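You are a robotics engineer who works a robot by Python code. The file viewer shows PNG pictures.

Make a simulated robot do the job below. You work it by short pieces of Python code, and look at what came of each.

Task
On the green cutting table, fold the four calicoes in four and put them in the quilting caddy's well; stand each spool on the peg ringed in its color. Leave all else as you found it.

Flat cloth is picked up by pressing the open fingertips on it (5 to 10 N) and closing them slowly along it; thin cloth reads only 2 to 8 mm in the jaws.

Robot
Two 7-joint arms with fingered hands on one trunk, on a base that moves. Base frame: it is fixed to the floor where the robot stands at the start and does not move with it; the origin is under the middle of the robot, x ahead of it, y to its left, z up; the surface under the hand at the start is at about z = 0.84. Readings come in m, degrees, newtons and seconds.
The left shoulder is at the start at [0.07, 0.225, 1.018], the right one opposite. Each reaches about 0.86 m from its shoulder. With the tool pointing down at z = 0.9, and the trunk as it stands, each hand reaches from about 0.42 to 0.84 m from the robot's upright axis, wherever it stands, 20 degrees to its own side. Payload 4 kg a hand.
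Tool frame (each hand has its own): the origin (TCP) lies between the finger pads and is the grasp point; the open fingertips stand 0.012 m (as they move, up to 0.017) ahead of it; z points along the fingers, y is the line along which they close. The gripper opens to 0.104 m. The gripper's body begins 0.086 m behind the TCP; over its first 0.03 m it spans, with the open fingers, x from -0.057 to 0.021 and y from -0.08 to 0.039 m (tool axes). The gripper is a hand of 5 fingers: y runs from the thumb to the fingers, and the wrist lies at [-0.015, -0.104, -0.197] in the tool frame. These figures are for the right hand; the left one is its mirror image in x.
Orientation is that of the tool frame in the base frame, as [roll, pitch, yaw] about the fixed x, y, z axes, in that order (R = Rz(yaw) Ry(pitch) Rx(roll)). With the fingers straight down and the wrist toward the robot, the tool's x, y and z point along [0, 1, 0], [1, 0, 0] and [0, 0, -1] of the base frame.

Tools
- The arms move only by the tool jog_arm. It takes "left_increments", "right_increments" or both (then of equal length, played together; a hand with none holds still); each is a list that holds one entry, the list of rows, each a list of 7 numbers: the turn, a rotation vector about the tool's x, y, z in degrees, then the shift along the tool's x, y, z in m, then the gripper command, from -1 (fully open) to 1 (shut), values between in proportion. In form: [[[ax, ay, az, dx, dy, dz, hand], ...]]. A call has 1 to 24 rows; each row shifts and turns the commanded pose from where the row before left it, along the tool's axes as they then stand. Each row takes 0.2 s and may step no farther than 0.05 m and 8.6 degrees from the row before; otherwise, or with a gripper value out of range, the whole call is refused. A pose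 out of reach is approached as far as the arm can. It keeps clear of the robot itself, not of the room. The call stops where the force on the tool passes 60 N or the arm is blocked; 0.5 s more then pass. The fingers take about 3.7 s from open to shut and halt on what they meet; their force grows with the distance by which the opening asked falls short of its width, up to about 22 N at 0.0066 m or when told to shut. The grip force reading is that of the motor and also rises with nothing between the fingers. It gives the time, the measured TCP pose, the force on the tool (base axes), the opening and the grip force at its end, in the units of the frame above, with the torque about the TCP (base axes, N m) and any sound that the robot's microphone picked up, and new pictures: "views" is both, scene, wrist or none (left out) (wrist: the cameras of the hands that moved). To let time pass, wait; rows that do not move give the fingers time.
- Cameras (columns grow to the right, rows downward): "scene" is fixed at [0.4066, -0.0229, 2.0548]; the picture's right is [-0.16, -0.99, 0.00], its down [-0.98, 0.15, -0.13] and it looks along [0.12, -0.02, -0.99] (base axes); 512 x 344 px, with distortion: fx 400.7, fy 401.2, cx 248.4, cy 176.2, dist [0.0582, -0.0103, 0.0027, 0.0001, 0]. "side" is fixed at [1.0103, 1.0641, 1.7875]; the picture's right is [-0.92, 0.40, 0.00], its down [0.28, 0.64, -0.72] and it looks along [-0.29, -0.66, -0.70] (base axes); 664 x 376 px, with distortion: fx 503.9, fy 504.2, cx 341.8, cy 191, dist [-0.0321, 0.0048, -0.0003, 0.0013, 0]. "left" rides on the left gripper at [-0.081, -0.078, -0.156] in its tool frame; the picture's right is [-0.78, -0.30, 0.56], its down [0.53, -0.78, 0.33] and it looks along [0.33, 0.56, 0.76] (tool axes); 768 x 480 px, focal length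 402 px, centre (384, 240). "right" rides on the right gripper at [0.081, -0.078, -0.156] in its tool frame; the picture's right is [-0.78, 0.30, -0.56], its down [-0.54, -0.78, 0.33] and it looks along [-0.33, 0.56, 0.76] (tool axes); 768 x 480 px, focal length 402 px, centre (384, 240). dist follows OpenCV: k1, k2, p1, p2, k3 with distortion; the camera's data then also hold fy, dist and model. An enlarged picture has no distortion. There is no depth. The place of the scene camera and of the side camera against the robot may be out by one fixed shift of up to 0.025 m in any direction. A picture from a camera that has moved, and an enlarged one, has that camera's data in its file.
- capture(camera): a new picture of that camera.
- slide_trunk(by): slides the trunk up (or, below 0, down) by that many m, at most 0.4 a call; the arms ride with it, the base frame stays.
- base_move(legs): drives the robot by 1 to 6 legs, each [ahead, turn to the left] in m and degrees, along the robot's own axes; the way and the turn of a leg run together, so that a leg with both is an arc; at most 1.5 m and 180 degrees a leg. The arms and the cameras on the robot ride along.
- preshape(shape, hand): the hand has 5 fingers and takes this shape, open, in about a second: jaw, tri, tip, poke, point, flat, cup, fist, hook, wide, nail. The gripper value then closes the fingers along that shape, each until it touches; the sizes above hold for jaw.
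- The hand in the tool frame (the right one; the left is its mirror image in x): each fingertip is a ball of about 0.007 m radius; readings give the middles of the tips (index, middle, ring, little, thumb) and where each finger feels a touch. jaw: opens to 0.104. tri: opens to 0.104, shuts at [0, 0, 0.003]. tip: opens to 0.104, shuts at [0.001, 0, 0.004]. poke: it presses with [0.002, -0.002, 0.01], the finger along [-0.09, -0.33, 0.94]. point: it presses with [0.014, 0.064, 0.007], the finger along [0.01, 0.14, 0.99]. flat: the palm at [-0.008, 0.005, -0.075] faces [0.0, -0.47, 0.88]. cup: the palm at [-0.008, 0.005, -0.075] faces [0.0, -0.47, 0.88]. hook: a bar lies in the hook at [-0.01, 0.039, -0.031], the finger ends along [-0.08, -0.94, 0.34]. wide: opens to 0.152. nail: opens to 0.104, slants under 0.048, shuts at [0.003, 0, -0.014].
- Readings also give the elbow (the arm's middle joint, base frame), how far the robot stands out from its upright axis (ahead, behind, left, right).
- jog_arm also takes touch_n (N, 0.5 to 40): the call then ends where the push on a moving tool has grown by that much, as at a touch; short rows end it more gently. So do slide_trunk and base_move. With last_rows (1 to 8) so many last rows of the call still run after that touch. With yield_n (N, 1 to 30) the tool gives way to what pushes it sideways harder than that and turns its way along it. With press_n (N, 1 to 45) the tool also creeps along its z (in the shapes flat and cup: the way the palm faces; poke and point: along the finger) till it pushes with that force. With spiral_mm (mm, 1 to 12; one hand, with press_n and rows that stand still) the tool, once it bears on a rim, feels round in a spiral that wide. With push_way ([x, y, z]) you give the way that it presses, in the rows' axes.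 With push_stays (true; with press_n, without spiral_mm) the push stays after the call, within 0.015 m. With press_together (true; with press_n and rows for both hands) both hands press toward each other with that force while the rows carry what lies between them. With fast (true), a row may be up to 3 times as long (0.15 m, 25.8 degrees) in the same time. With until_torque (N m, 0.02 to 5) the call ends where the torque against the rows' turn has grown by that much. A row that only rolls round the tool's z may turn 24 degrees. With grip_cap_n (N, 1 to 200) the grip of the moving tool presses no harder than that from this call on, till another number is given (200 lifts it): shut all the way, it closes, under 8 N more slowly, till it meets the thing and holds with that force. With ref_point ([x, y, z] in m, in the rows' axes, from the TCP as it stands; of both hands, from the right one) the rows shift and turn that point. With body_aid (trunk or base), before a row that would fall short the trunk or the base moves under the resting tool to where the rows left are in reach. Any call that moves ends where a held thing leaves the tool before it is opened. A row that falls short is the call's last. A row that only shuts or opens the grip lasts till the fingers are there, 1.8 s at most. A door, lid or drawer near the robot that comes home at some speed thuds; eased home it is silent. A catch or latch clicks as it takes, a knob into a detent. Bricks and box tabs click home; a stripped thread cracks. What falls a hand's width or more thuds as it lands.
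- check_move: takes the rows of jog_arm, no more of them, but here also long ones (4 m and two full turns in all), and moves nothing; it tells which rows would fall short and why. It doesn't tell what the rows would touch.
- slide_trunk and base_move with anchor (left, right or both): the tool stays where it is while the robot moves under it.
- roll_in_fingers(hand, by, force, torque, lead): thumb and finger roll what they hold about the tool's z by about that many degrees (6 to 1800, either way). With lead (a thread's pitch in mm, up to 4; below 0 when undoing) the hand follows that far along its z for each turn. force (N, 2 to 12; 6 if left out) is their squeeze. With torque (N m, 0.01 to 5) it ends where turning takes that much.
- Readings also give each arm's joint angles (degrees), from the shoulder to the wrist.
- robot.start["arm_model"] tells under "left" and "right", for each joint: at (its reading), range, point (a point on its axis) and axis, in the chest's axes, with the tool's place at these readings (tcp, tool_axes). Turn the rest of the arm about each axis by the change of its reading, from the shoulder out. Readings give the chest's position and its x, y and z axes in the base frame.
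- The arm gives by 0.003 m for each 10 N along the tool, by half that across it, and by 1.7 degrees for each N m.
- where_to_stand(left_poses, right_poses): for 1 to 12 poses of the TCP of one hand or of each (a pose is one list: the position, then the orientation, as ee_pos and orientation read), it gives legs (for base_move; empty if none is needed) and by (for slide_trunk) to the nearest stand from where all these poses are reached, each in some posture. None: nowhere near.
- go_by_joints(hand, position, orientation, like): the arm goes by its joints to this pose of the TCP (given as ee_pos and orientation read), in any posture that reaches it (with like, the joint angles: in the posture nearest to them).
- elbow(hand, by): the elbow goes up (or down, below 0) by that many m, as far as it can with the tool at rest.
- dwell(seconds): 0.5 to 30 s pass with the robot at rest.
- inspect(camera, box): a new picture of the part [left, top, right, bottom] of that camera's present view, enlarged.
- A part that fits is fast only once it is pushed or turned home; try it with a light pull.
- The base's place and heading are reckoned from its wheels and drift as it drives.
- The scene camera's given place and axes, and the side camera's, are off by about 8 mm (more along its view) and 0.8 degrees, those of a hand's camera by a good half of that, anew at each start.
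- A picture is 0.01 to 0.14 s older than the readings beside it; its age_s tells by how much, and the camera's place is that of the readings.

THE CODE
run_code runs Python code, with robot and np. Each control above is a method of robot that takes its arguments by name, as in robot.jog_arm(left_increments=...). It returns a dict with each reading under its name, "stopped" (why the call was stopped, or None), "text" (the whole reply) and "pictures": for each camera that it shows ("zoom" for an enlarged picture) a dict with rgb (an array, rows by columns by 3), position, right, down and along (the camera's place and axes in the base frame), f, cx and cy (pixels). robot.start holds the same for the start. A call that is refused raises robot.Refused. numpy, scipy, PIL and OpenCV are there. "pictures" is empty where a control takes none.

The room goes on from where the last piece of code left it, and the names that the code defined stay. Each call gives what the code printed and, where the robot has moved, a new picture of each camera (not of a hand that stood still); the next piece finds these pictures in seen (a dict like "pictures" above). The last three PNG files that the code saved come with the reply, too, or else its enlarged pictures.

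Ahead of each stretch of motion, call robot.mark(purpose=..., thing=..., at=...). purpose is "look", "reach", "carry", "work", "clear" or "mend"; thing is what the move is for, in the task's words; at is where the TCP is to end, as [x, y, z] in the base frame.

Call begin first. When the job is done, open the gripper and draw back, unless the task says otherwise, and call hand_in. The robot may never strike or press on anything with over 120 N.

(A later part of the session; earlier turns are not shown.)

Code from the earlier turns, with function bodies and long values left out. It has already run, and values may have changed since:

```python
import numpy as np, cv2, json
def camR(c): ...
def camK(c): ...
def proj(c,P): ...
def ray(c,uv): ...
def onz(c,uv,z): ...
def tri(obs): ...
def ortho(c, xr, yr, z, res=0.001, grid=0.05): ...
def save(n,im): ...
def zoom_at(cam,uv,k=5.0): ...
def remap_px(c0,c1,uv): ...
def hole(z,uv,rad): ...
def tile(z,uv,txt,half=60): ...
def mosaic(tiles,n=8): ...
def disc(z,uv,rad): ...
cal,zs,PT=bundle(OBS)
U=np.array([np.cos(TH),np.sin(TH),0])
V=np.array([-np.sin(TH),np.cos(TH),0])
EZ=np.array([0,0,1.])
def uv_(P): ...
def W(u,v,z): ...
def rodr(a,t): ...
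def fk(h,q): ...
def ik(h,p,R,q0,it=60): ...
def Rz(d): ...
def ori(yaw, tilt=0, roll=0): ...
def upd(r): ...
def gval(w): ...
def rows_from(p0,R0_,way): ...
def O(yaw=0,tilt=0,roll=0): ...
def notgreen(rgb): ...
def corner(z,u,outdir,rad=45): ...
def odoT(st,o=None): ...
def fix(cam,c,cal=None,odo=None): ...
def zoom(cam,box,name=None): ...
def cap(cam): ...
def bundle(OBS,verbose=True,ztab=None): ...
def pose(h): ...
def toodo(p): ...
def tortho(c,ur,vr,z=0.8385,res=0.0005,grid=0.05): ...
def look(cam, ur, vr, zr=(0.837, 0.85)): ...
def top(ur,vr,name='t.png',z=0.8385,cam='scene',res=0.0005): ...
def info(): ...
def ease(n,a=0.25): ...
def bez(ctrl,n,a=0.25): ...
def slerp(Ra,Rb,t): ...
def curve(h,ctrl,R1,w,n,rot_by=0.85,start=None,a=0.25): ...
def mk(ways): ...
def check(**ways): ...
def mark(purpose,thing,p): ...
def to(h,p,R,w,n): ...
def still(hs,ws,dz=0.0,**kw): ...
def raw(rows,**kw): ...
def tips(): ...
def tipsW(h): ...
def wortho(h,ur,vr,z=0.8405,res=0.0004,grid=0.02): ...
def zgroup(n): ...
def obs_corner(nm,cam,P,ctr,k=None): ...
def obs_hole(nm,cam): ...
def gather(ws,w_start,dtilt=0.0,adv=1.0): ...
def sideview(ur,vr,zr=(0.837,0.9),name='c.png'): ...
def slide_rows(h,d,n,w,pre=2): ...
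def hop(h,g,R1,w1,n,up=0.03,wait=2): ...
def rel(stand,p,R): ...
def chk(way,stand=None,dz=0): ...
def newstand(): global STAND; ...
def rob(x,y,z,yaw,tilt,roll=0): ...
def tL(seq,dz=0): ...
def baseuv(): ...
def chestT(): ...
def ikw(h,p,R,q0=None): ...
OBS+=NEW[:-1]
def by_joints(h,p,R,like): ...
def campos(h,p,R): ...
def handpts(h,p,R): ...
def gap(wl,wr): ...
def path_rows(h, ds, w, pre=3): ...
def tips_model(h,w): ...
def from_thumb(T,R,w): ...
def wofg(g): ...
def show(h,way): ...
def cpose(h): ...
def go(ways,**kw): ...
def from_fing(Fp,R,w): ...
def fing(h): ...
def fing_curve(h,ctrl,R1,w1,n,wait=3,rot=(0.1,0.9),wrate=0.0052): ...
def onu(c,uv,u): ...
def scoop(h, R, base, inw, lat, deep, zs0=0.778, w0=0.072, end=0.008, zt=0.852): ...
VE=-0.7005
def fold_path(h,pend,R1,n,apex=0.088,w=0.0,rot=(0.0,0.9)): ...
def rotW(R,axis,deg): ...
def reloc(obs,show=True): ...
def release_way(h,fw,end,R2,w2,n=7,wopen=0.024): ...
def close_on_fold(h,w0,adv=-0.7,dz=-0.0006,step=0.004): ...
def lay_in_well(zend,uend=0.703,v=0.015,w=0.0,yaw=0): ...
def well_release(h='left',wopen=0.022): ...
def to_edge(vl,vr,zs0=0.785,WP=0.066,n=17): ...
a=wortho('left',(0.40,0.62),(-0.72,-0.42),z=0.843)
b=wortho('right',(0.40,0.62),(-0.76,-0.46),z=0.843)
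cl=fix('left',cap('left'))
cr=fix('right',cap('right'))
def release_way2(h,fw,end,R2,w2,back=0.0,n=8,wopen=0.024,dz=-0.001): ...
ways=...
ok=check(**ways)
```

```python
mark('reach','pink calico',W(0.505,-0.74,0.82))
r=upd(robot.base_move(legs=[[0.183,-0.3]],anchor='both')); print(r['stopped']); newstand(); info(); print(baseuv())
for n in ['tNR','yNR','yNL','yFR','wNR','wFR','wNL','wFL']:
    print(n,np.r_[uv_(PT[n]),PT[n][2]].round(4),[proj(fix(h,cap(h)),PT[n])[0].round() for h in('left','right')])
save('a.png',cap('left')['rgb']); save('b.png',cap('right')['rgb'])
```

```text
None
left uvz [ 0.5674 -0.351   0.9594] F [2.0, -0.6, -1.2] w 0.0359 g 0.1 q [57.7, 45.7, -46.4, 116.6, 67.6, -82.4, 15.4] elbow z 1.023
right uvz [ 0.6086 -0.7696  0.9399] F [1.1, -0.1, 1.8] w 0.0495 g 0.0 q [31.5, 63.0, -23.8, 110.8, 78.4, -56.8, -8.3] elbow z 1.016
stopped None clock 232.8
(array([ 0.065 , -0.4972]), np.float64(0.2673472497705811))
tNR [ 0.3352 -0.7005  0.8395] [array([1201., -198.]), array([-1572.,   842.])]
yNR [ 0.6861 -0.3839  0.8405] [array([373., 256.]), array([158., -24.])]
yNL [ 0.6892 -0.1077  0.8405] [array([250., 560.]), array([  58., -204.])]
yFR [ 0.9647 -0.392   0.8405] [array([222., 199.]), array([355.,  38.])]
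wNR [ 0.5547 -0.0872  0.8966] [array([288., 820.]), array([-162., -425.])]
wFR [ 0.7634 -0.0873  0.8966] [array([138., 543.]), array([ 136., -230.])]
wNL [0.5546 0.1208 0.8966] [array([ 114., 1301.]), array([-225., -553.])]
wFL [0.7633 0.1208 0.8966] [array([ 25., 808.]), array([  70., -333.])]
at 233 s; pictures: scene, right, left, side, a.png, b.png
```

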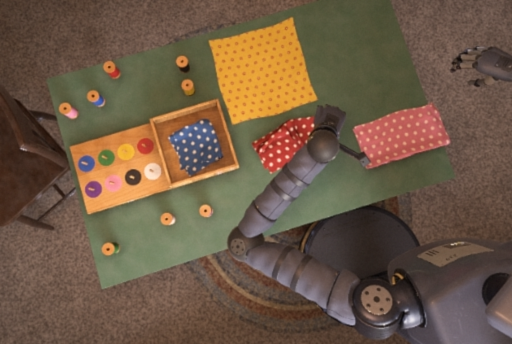

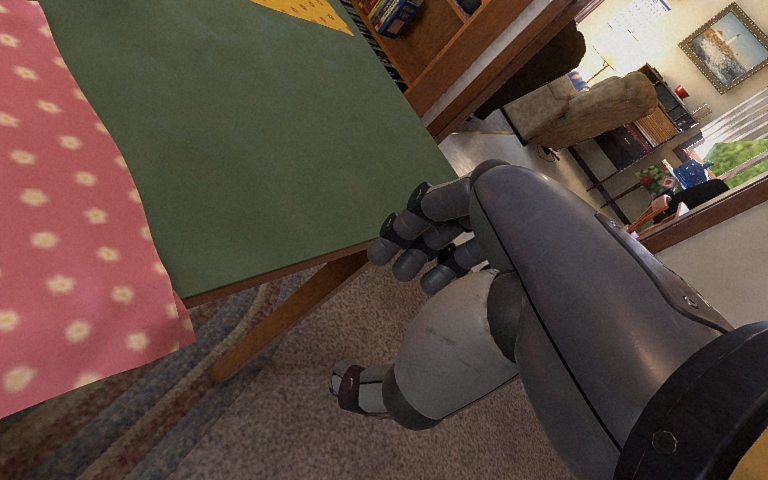

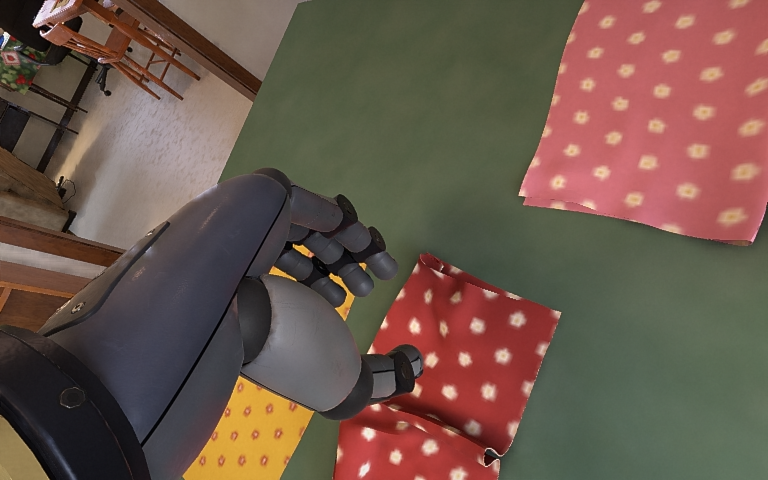

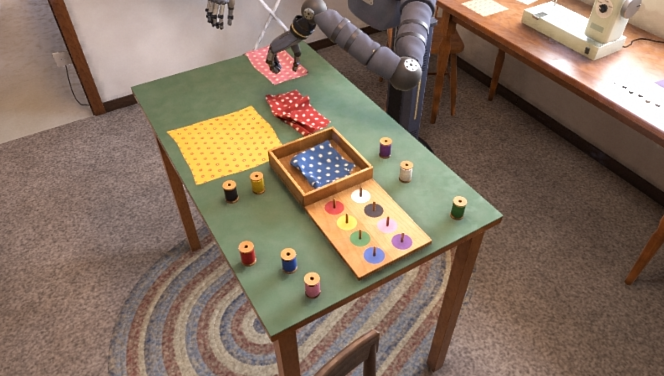

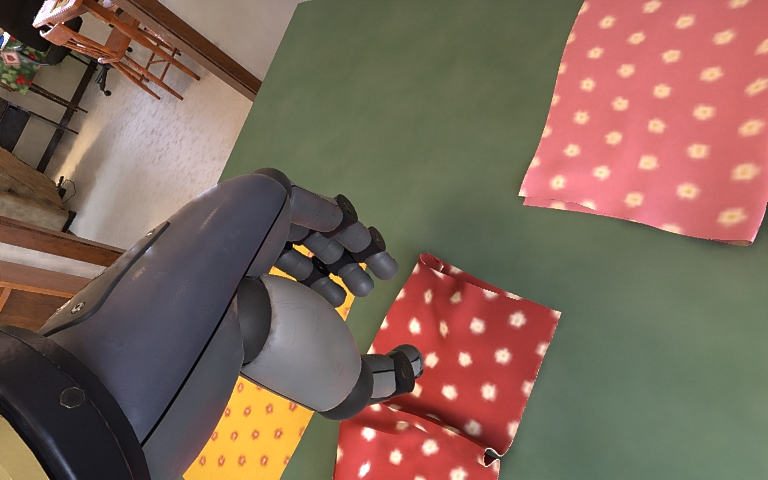

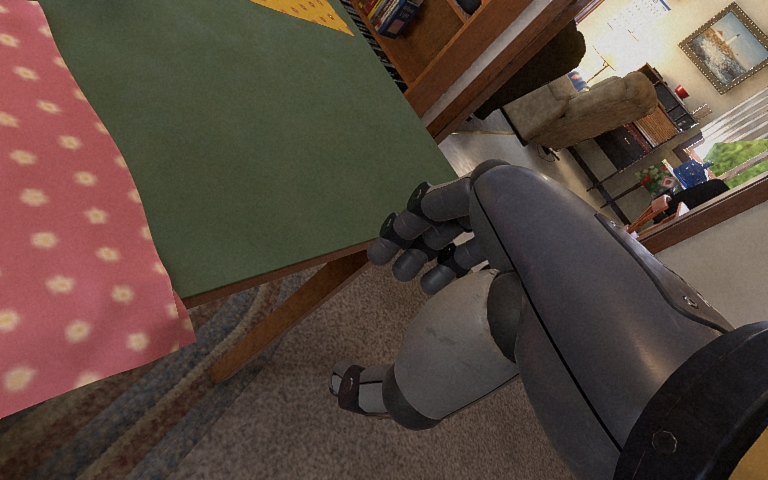

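```python
def scene_corner(nm,P0,ctr,z=0.841):
    o=obs_corner(nm,'scene',P0,ctr); c=fix('scene',o[2]); P=onz(c,o[3],z); P=np.ravel(P); PT[nm]=P; print(nm,uv_(P).round(4)); return o
cl=fix('left',cap('left'))
P1=np.ravel(onz(cl,(561,312),0.842)); P2=np.ravel(onz(cl,(524,206),0.841)); print(uv_(P1),uv_(P2))
top((0.46,0.70),(-0.52,-0.12),z=0.842)
o1=obs_corner('yFR','right',PT['yFR'],W(0.83,-0.25,0.84))
PT['pFL4']=W(0.567,-0.457,0.841)
print(proj(cl,PT['pFL4']))
cr=fix('right',cap('right')); 
for px in[(190,307),(250,287),(330,260)]: print(uv_(np.ravel(onz(cr,px,0.8398))))
save('a.png',wortho('right',(0.45,1.0),(-0.76,-0.3),z=0.8398,res=0.0006)); save('b.png',wortho('left',(0.40,0.72),(-0.70,-0.25),z=0.841))
```

```text
[ 0.5207 -0.3892] [ 0.5686 -0.456 ]
[[526.4819 205.1739]]
[ 0.5768 -0.7078]
[ 0.6184 -0.7079]
[ 0.695  -0.7077]
at 233 s; pictures: t.png, a.png, b.png
```

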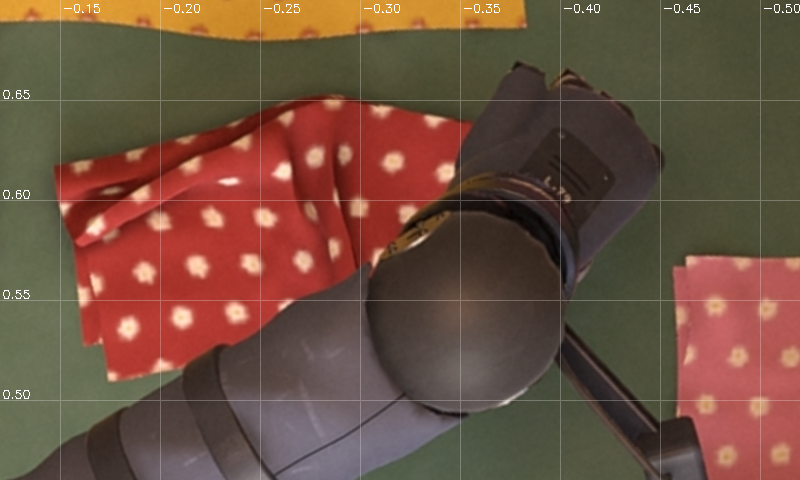

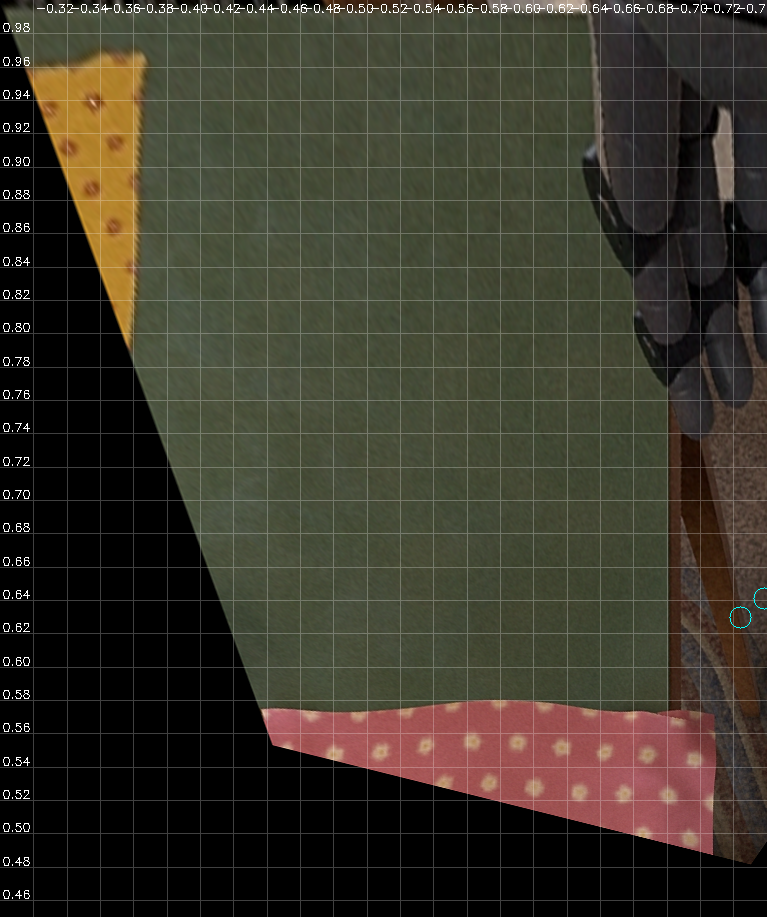

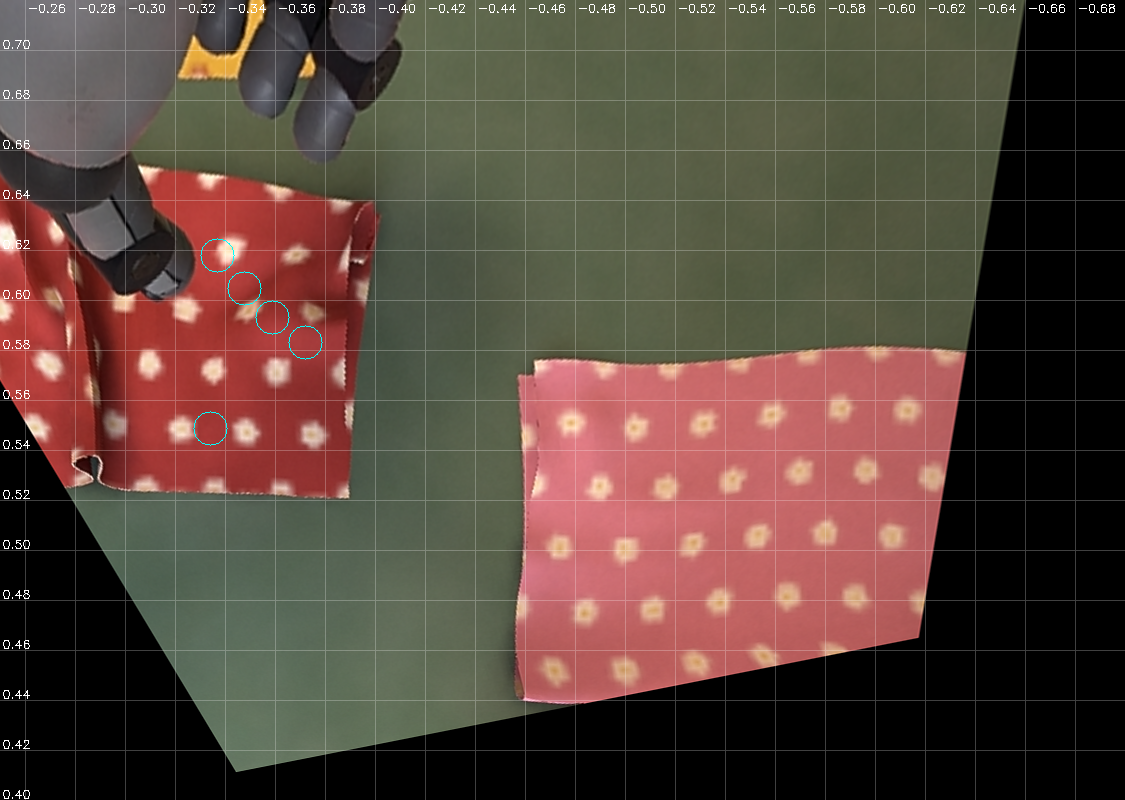

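```python
PT['pFL4']=W(0.5668,-0.4568,0.841)
z=zoom_at('left',proj(cl,PT['pFL4'])[0],5); zf=fix('left',z); uvp=proj(zf,W(0.5700,-0.4574,0.841))[0]
o2=('pFL4','left',z,uvp)
reloc([o1,o2]); print(baseuv()); info()
cr=fix('right',cap('right'))
im=wortho('right',(0.48,0.76),(-0.76,-0.60),z=0.8398,res=0.0003); save('a.png',im)
RS=O(84,70); um=0.503
g=from_thumb(W(um,-0.752,0.785),RS,0.066)
wr=curve('right',[W(0.56,-0.80,0.91),g-V*0.03+EZ*0.02,g],RS,0.066,15)
wl=curve('left',[W(0.58,-0.30,0.965),W(0.58,-0.27,0.97)],O(-65),0.041,15)
print(check(left=wl,right=wr))
```

```text
odo change mm/deg [-3.77  3.32 -0.4 ] res mm [0.1 0.3 0.1 0.3]
(array([ 0.0617, -0.4934]), np.float64(-0.1352657295876174))
left uvz [ 0.5652 -0.3507  0.9594] F [2.0, -0.6, -1.2] w 0.0359 g 0.1 q [57.7, 45.7, -46.4, 116.6, 67.6, -82.4, 15.4] elbow z 1.023
right uvz [ 0.6034 -0.7696  0.9399] F [1.1, -0.1, 1.8] w 0.0495 g 0.0 q [31.5, 63.0, -23.8, 110.8, 78.4, -56.8, -8.3] elbow z 1.016
stopped None clock 232.8
left_increments 15 max step 0.0067 1.77
right_increments 15 max step 0.0137 5.6
every row is in reach
True
at 233 s; pictures: scene, side, m.png, a.png
```

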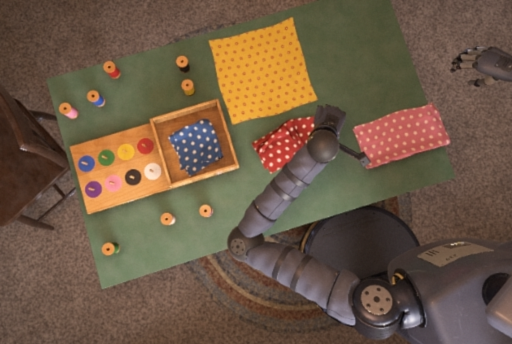

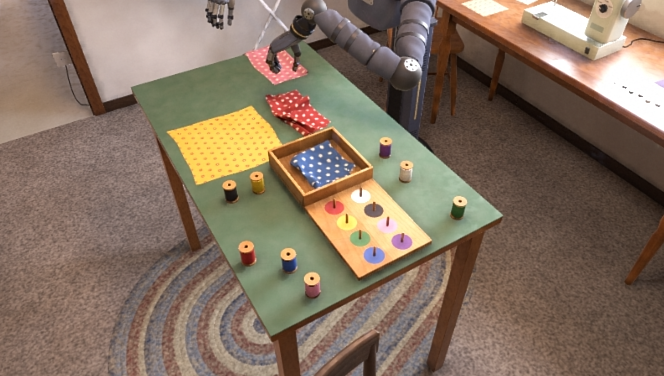

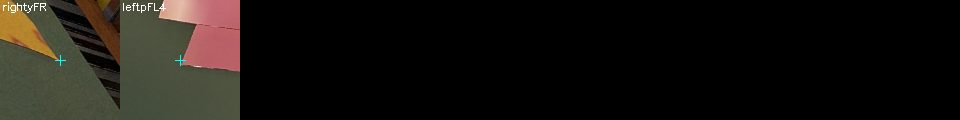

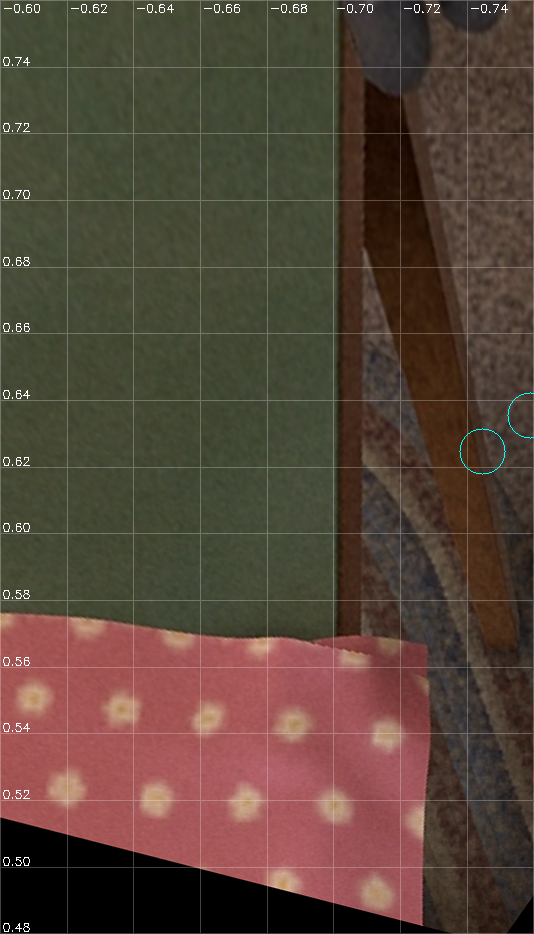

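```python
for p,R,gv in wr[::2]+[wr[-1]]:
    th=p+R@np.array([0,-0.0405,0.003]); fi=p+R@np.array([0,0.0405,0.004])
    print(np.r_[uv_(th),th[2]].round(3),np.r_[uv_(fi),fi[2]].round(3))
mark('reach','pink calico',g)
r=go({'left':wl,'right':wr}); info()
z1=zoom('right',[200,160,520,400]); save('a.png',z1['rgb'])
```

```text
[ 0.572 -0.796  0.923] [ 0.631 -0.745  0.947]
[ 0.562 -0.803  0.906] [ 0.613 -0.751  0.942]
[ 0.547 -0.807  0.883] [ 0.588 -0.754  0.93 ]
[ 0.533 -0.803  0.859] [ 0.564 -0.754  0.915]
[ 0.52  -0.794  0.835] [ 0.542 -0.75   0.9  ]
[ 0.51  -0.779  0.812] [ 0.521 -0.743  0.883]
[ 0.505 -0.761  0.792] [ 0.508 -0.732  0.868]
[ 0.503 -0.752  0.785] [ 0.506 -0.724  0.861]
[ 0.503 -0.752  0.785] [ 0.506 -0.724  0.861]
  > stops so far: 1, the hardest at 74 N
left uvz [ 0.5779 -0.2699  0.9708] F [0.0, -1.8, -1.2] w 0.0409 g 0.1 q [55.4, 53.6, -38.9, 104.1, 90.4, -81.4, -24.2] elbow z 1.037
right uvz [ 0.5019 -0.7414  0.8249] F [4.8, 2.0, 0.3] w 0.0642 g 0.0 q [10.4, 32.9, -3.3, 65.6, 139.3, -98.0, -100.3] elbow z 0.871
stopped None clock 236.9
at 237 s; pictures: scene, right, left, side, a.png
```

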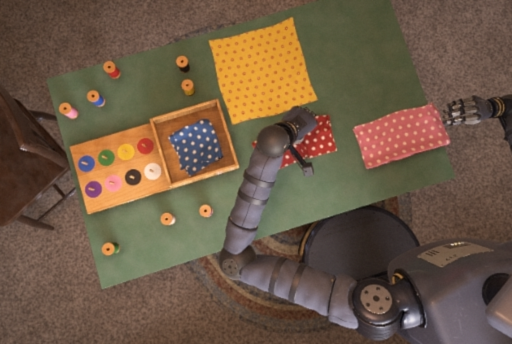

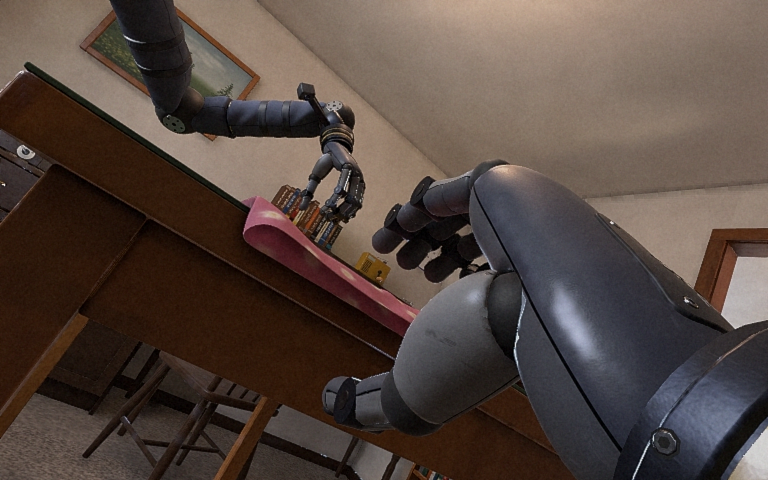

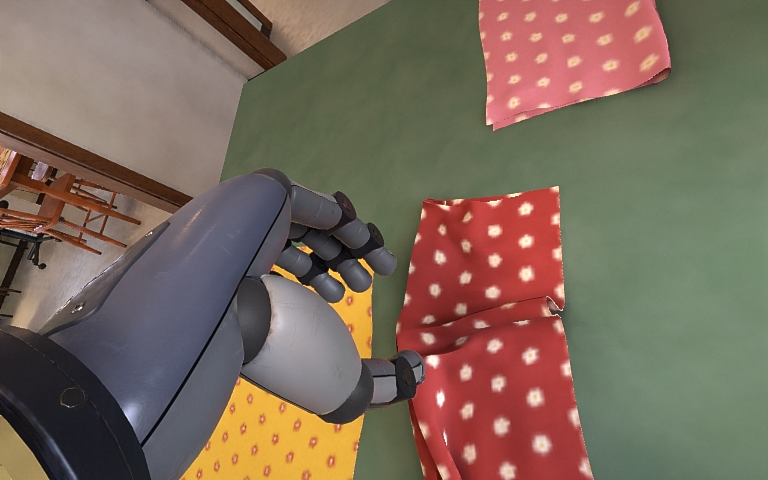

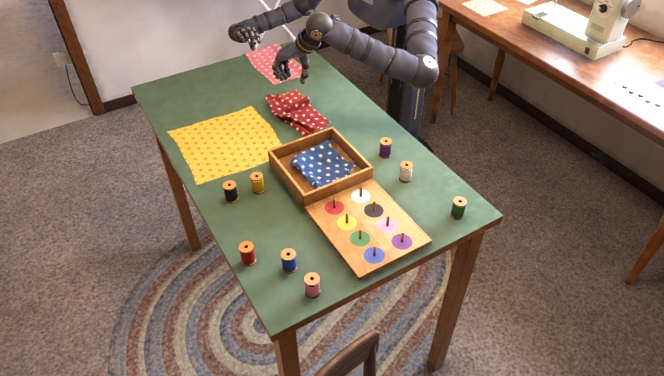

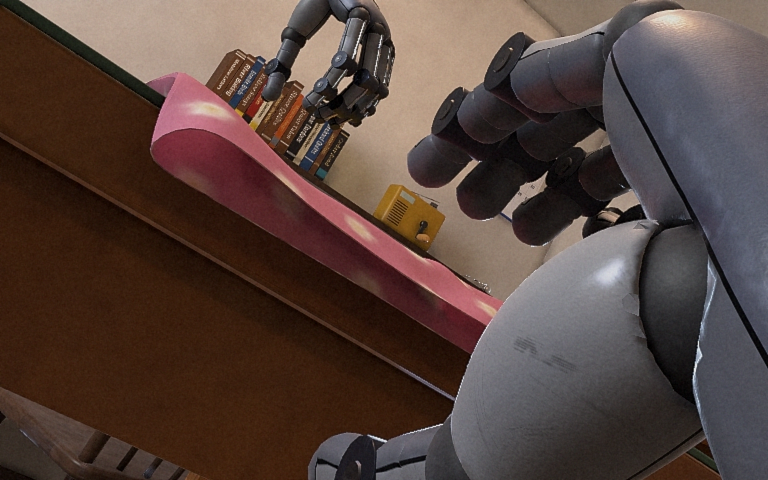

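```python
cz=fix('right',z1)
def onv(c,uv,v):
    d=ray(c,uv)[0]; s=(v-c['position']@V)/(d@V); P=c['position']+s*d; return np.r_[uv_(P),P[2]].round(4)
for px in[(250,215),(300,250),(360,287),(420,322)]: print('low',onv(cz,px,-0.714))
for px in[(250,160),(300,200),(360,243),(420,282)]: print('up',onv(cz,px,-0.722))
ws=scoop('right',RS,W(um,VE,0),V,0,0.002,zs0=0.785,w0=0.066,end=0.012)
if check(right=ws):
    r=go({'right':ws}); info()
    z1=zoom('right',[200,160,520,400]); save('a.png',z1['rgb'])
    top((0.40,0.62),(-0.80,-0.42),z=0.845)
```

```text
low [ 0.4633 -0.714   0.8251]
low [ 0.4794 -0.714   0.8242]
low [ 0.4995 -0.714   0.8243]
low [ 0.521  -0.714   0.8248]
up [ 0.4538 -0.722   0.8353]
up [ 0.4697 -0.722   0.8338]
up [ 0.4894 -0.722   0.833 ]
up [ 0.5103 -0.722   0.833 ]
right_increments 18 max step 0.0151 0.29
every row is in reach
  > stops so far: 1, the hardest at 74 N
left uvz [ 0.5781 -0.2696  0.971 ] F [0.7, -2.4, -1.6] w 0.0409 g 0.0 q [55.5, 53.6, -38.9, 104.1, 90.4, -81.5, -24.2] elbow z 1.037
right uvz [ 0.5032 -0.7013  0.8594] F [3.3, 0.1, 2.3] w 0.0 g 4.6 q [7.6, 31.7, -2.9, 77.7, 139.4, -89.5, -94.6] elbow z 0.864
stopped None clock 241.0
at 242 s; pictures: scene, right, side, a.png, t.png
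```

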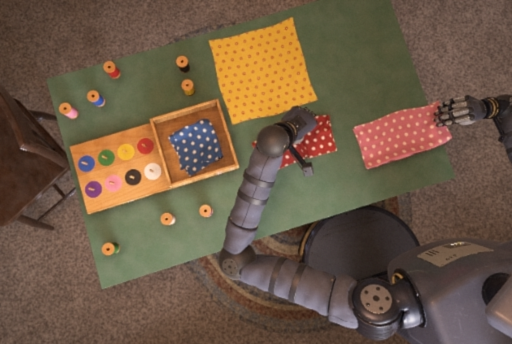

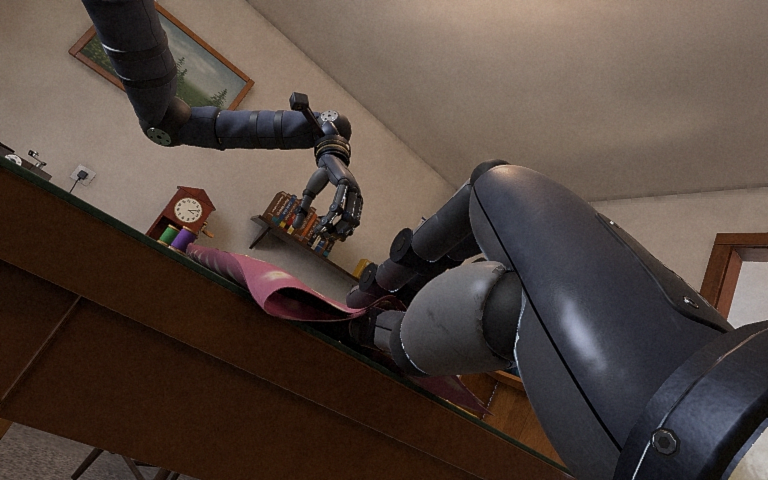

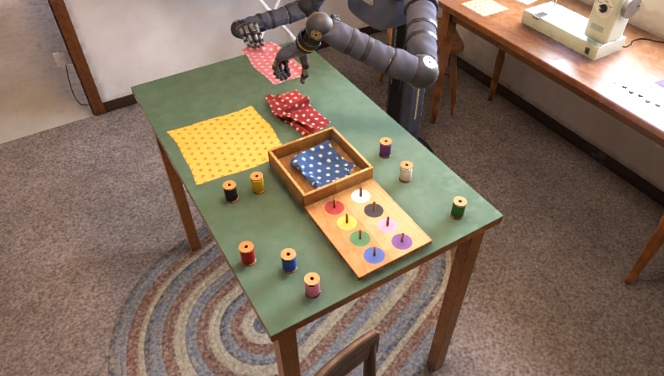

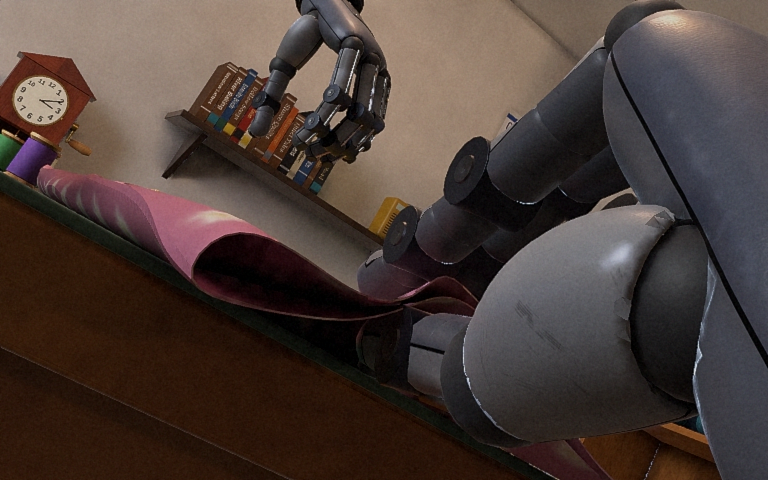

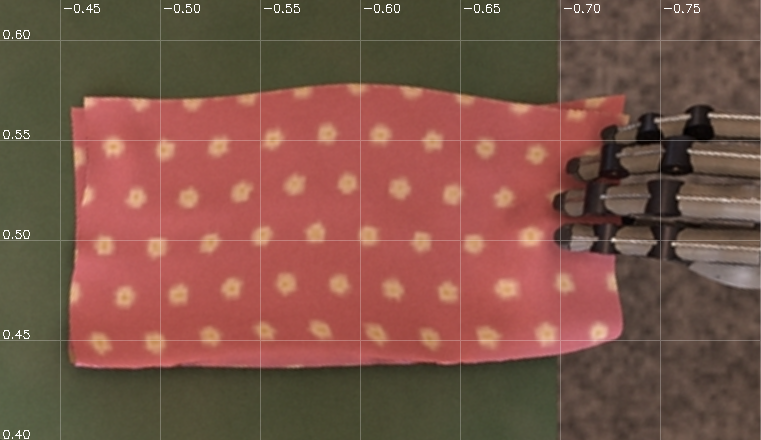

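```python
p,R=cpose('right')
wf=[(p,R,gval(0))]+fold_path('right',W(0.503,-0.482,0.868),O(89,-24),22,apex=0.09)
pl,Rl=pose('left')
print(gap([(pl,Rl,gval(0.041))]*len(wf),wf).min())
if check(right=wf):
    mark('work','pink calico',wf[-1][0])
    r=go({'right':wf}); info()
    save('a.png',wortho('right',(0.40,0.62),(-0.64,-0.40),z=0.845)); save('b.png',wortho('left',(0.40,0.62),(-0.64,-0.40),z=0.845))
    sideview((0.40,0.62),(-0.66,-0.40),(0.83,0.92))
```

```text
0.118
right_increments 23 max step 0.0147 4.77
every row is in reach
  > stops so far: 1, the hardest at 74 N
left uvz [ 0.5783 -0.2694  0.9709] F [-0.1, -2.9, -0.9] w 0.0409 g 0.1 q [55.6, 53.6, -38.9, 104.1, 90.5, -81.5, -24.2] elbow z 1.037
right uvz [ 0.5029 -0.4819  0.8678] F [1.3, 1.0, 0.7] w 0.0 g 22.1 q [61.6, 13.6, -65.6, 99.1, 66.9, -96.6, -13.5] elbow z 0.993
stopped None clock 247.7
at 248 s; pictures: scene, right, side, a.png, b.png, c.png
```

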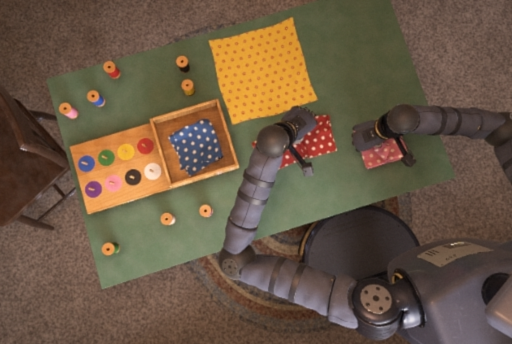

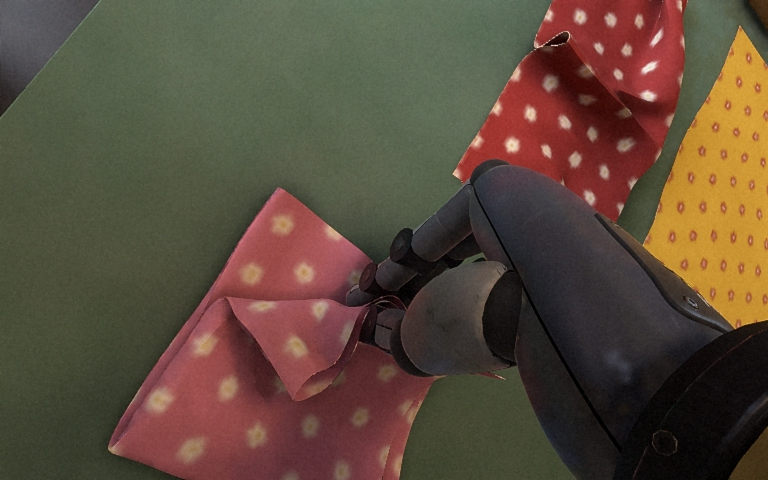

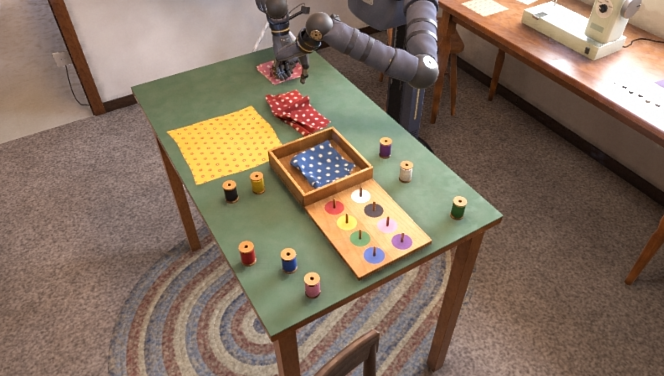

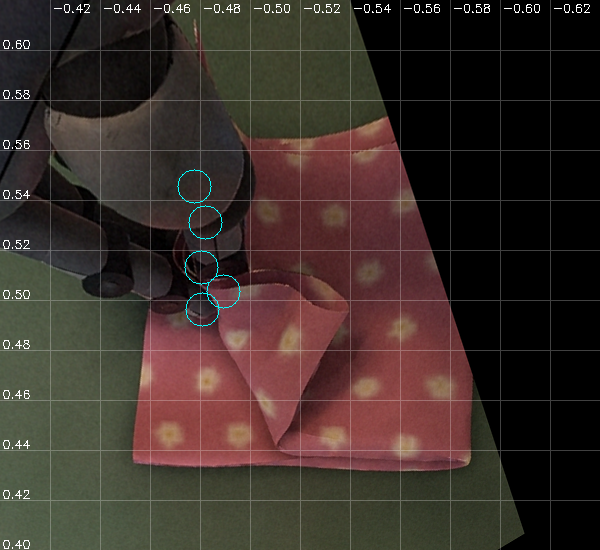

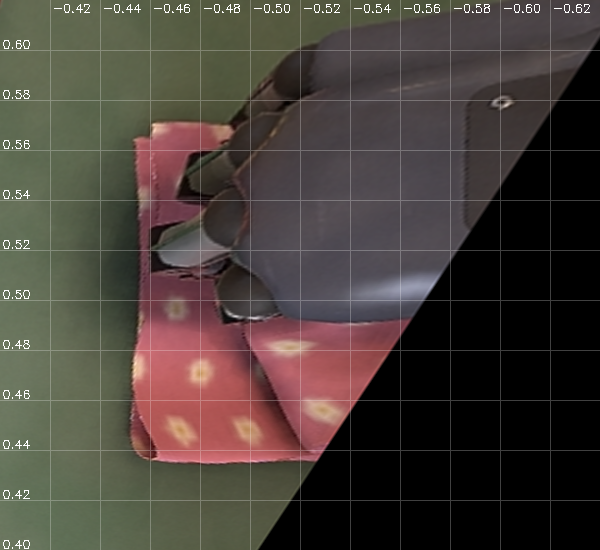

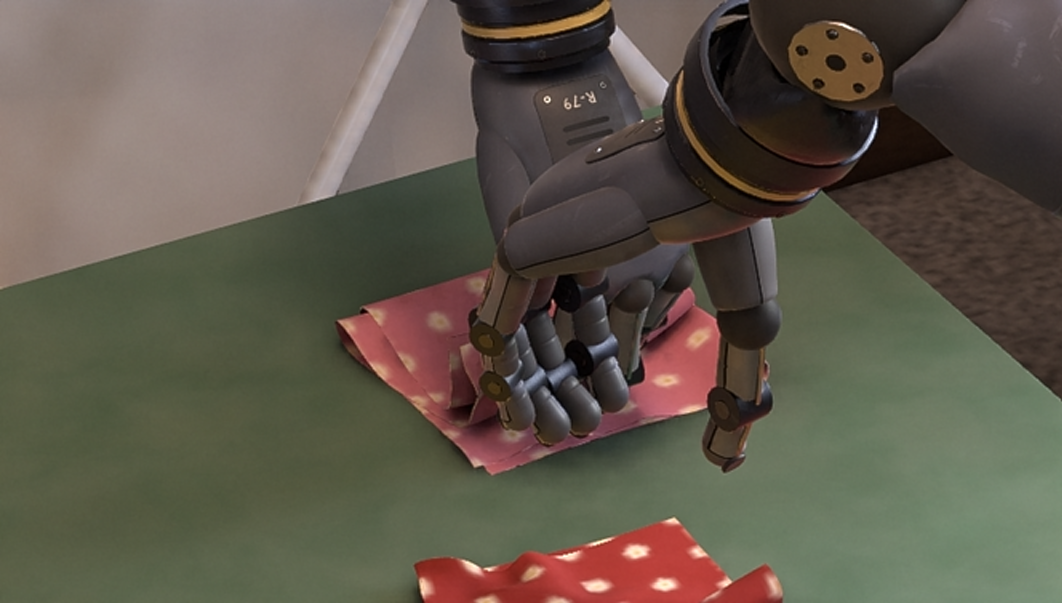

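```python
wrel=release_way('right',V,W(0.55,-0.56,0.945),O(95,5),0.012)
mark('clear','pink calico',wrel[7][0])
r=go({'right':wrel[:8]}); info()
save('a.png',wortho('right',(0.40,0.62),(-0.64,-0.40),z=0.845)); save('b.png',wortho('left',(0.40,0.62),(-0.64,-0.40),z=0.845))
sideview((0.40,0.62),(-0.66,-0.40),(0.83,0.92))
```

```text
> stops so far: 1, the hardest at 74 N
left uvz [ 0.578  -0.2695  0.971 ] F [0.0, -3.0, -0.9] w 0.0409 g 0.1 q [55.6, 53.6, -38.9, 104.1, 90.5, -81.5, -24.2] elbow z 1.037
right uvz [ 0.5036 -0.4492  0.8983] F [0.7, 1.1, 1.2] w 0.0246 g 0.0 q [60.2, 13.4, -59.9, 100.8, 69.5, -91.0, -14.0] elbow z 0.987
stopped None clock 250.3
at 250 s; pictures: scene, right, side, a.png, b.png, c.png
```

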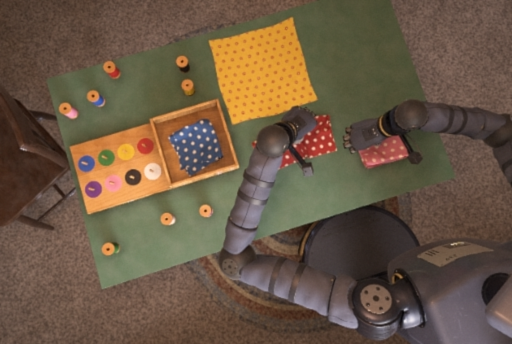

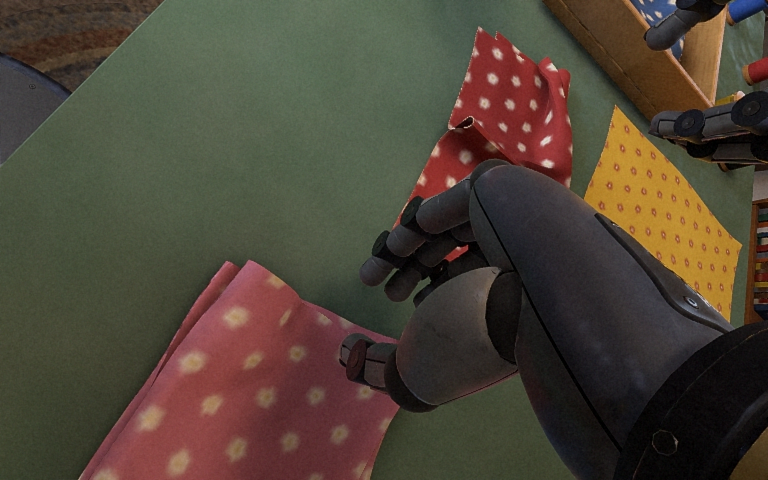

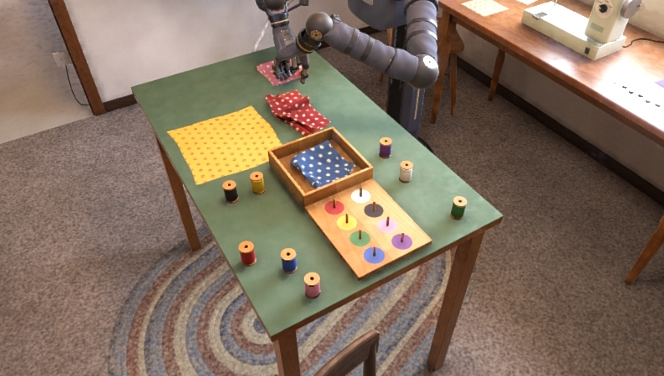

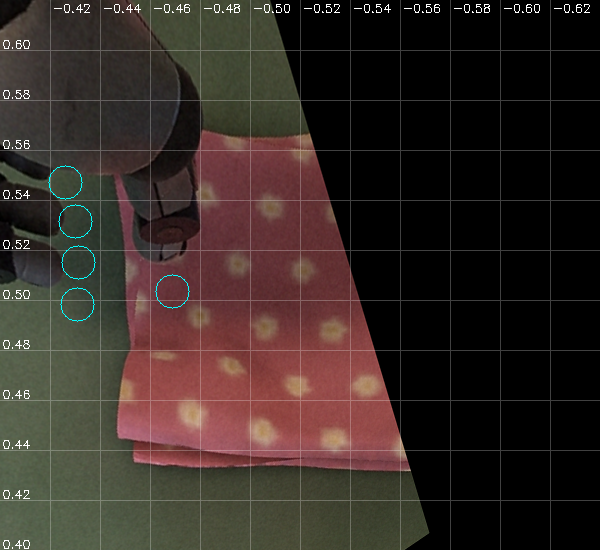

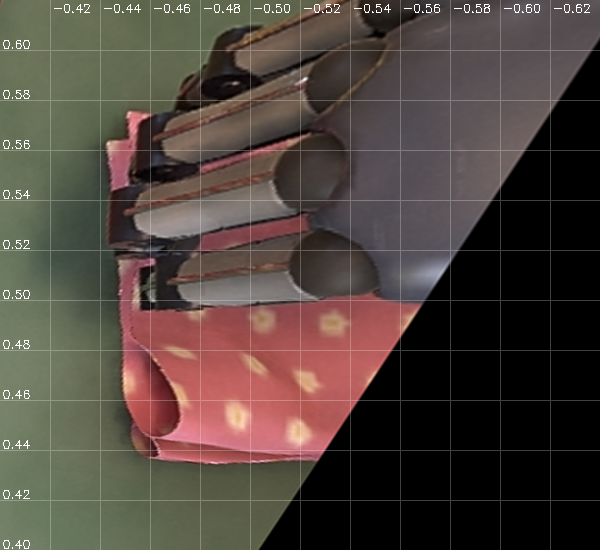

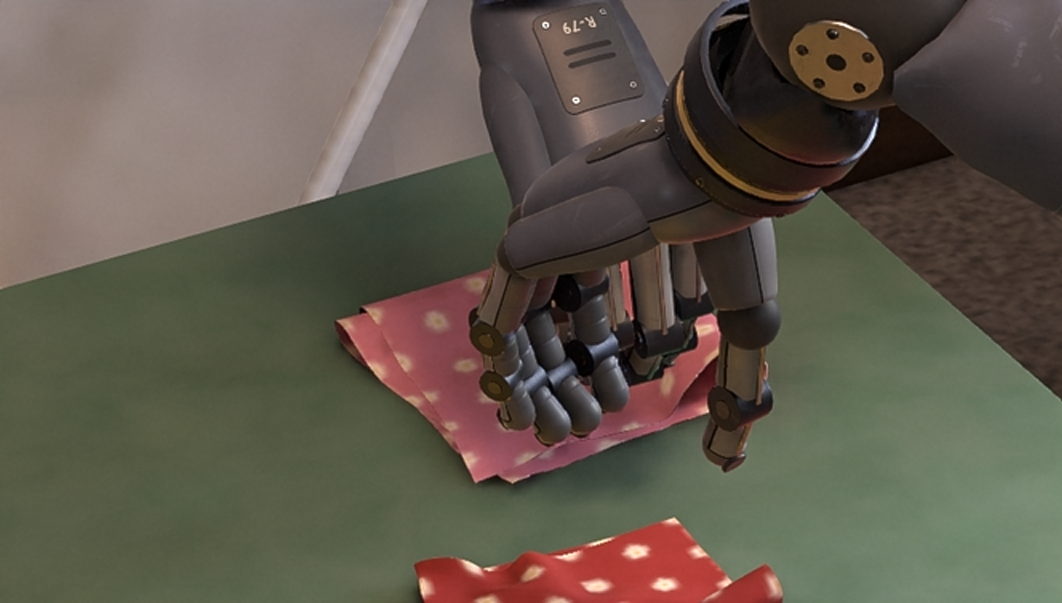

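```python
RG=O(-93,-2)
wr=curve('right',[W(0.52,-0.47,0.95),W(0.56,-0.64,0.96),W(0.58,-0.76,0.955)],O(58,2),0.012,18)
wl=curve('left',[W(0.57,-0.29,0.965),W(0.51,-0.50,0.95),W(0.503,-0.578,0.90)],RG,0.041,16)
pl,Rl=cpose('left'); wl=[(pl,Rl,gval(0.041))]*4+wl; wr=wr+[wr[-1]]*2
print(gap(wl,wr).round(3))
if check(left=wl,right=wr):
    mark('reach','pink calico',W(0.503,-0.578,0.8535))
    r=go({'left':wl,'right':wr}); info()
    save('a.png',wortho('left',(0.40,0.62),(-0.66,-0.42),z=0.848)); save('b.png',wortho('right',(0.40,0.62),(-0.66,-0.42),z=0.848))
    sideview((0.40,0.62),(-0.66,-0.40),(0.83,0.92))
```

```text
[0.099 0.101 0.107 0.12  0.129 0.135 0.135 0.132 0.13  0.128 0.128 0.129 0.13  0.132 0.134 0.13  0.122 0.115 0.107 0.103]
left_increments 20 max step 0.0249 2.08
right_increments 20 max step 0.0227 2.23
every row is in reach
  > stops so far: 1, the hardest at 74 N
left uvz [ 0.5017 -0.5779  0.9   ] F [-0.8, -0.9, 1.1] w 0.0409 g 0.1 q [59.9, 13.0, -61.3, 99.0, 73.8, -80.0, -19.0] elbow z 0.985
right uvz [ 0.5797 -0.7609  0.9527] F [0.5, 2.4, 1.1] w 0.0112 g 0.1 q [44.3, 56.1, -27.5, 103.6, 88.1, -80.5, -26.1] elbow z 1.015
stopped None clock 254.7
at 255 s; pictures: scene, right, left, side, a.png, b.png, c.png
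```

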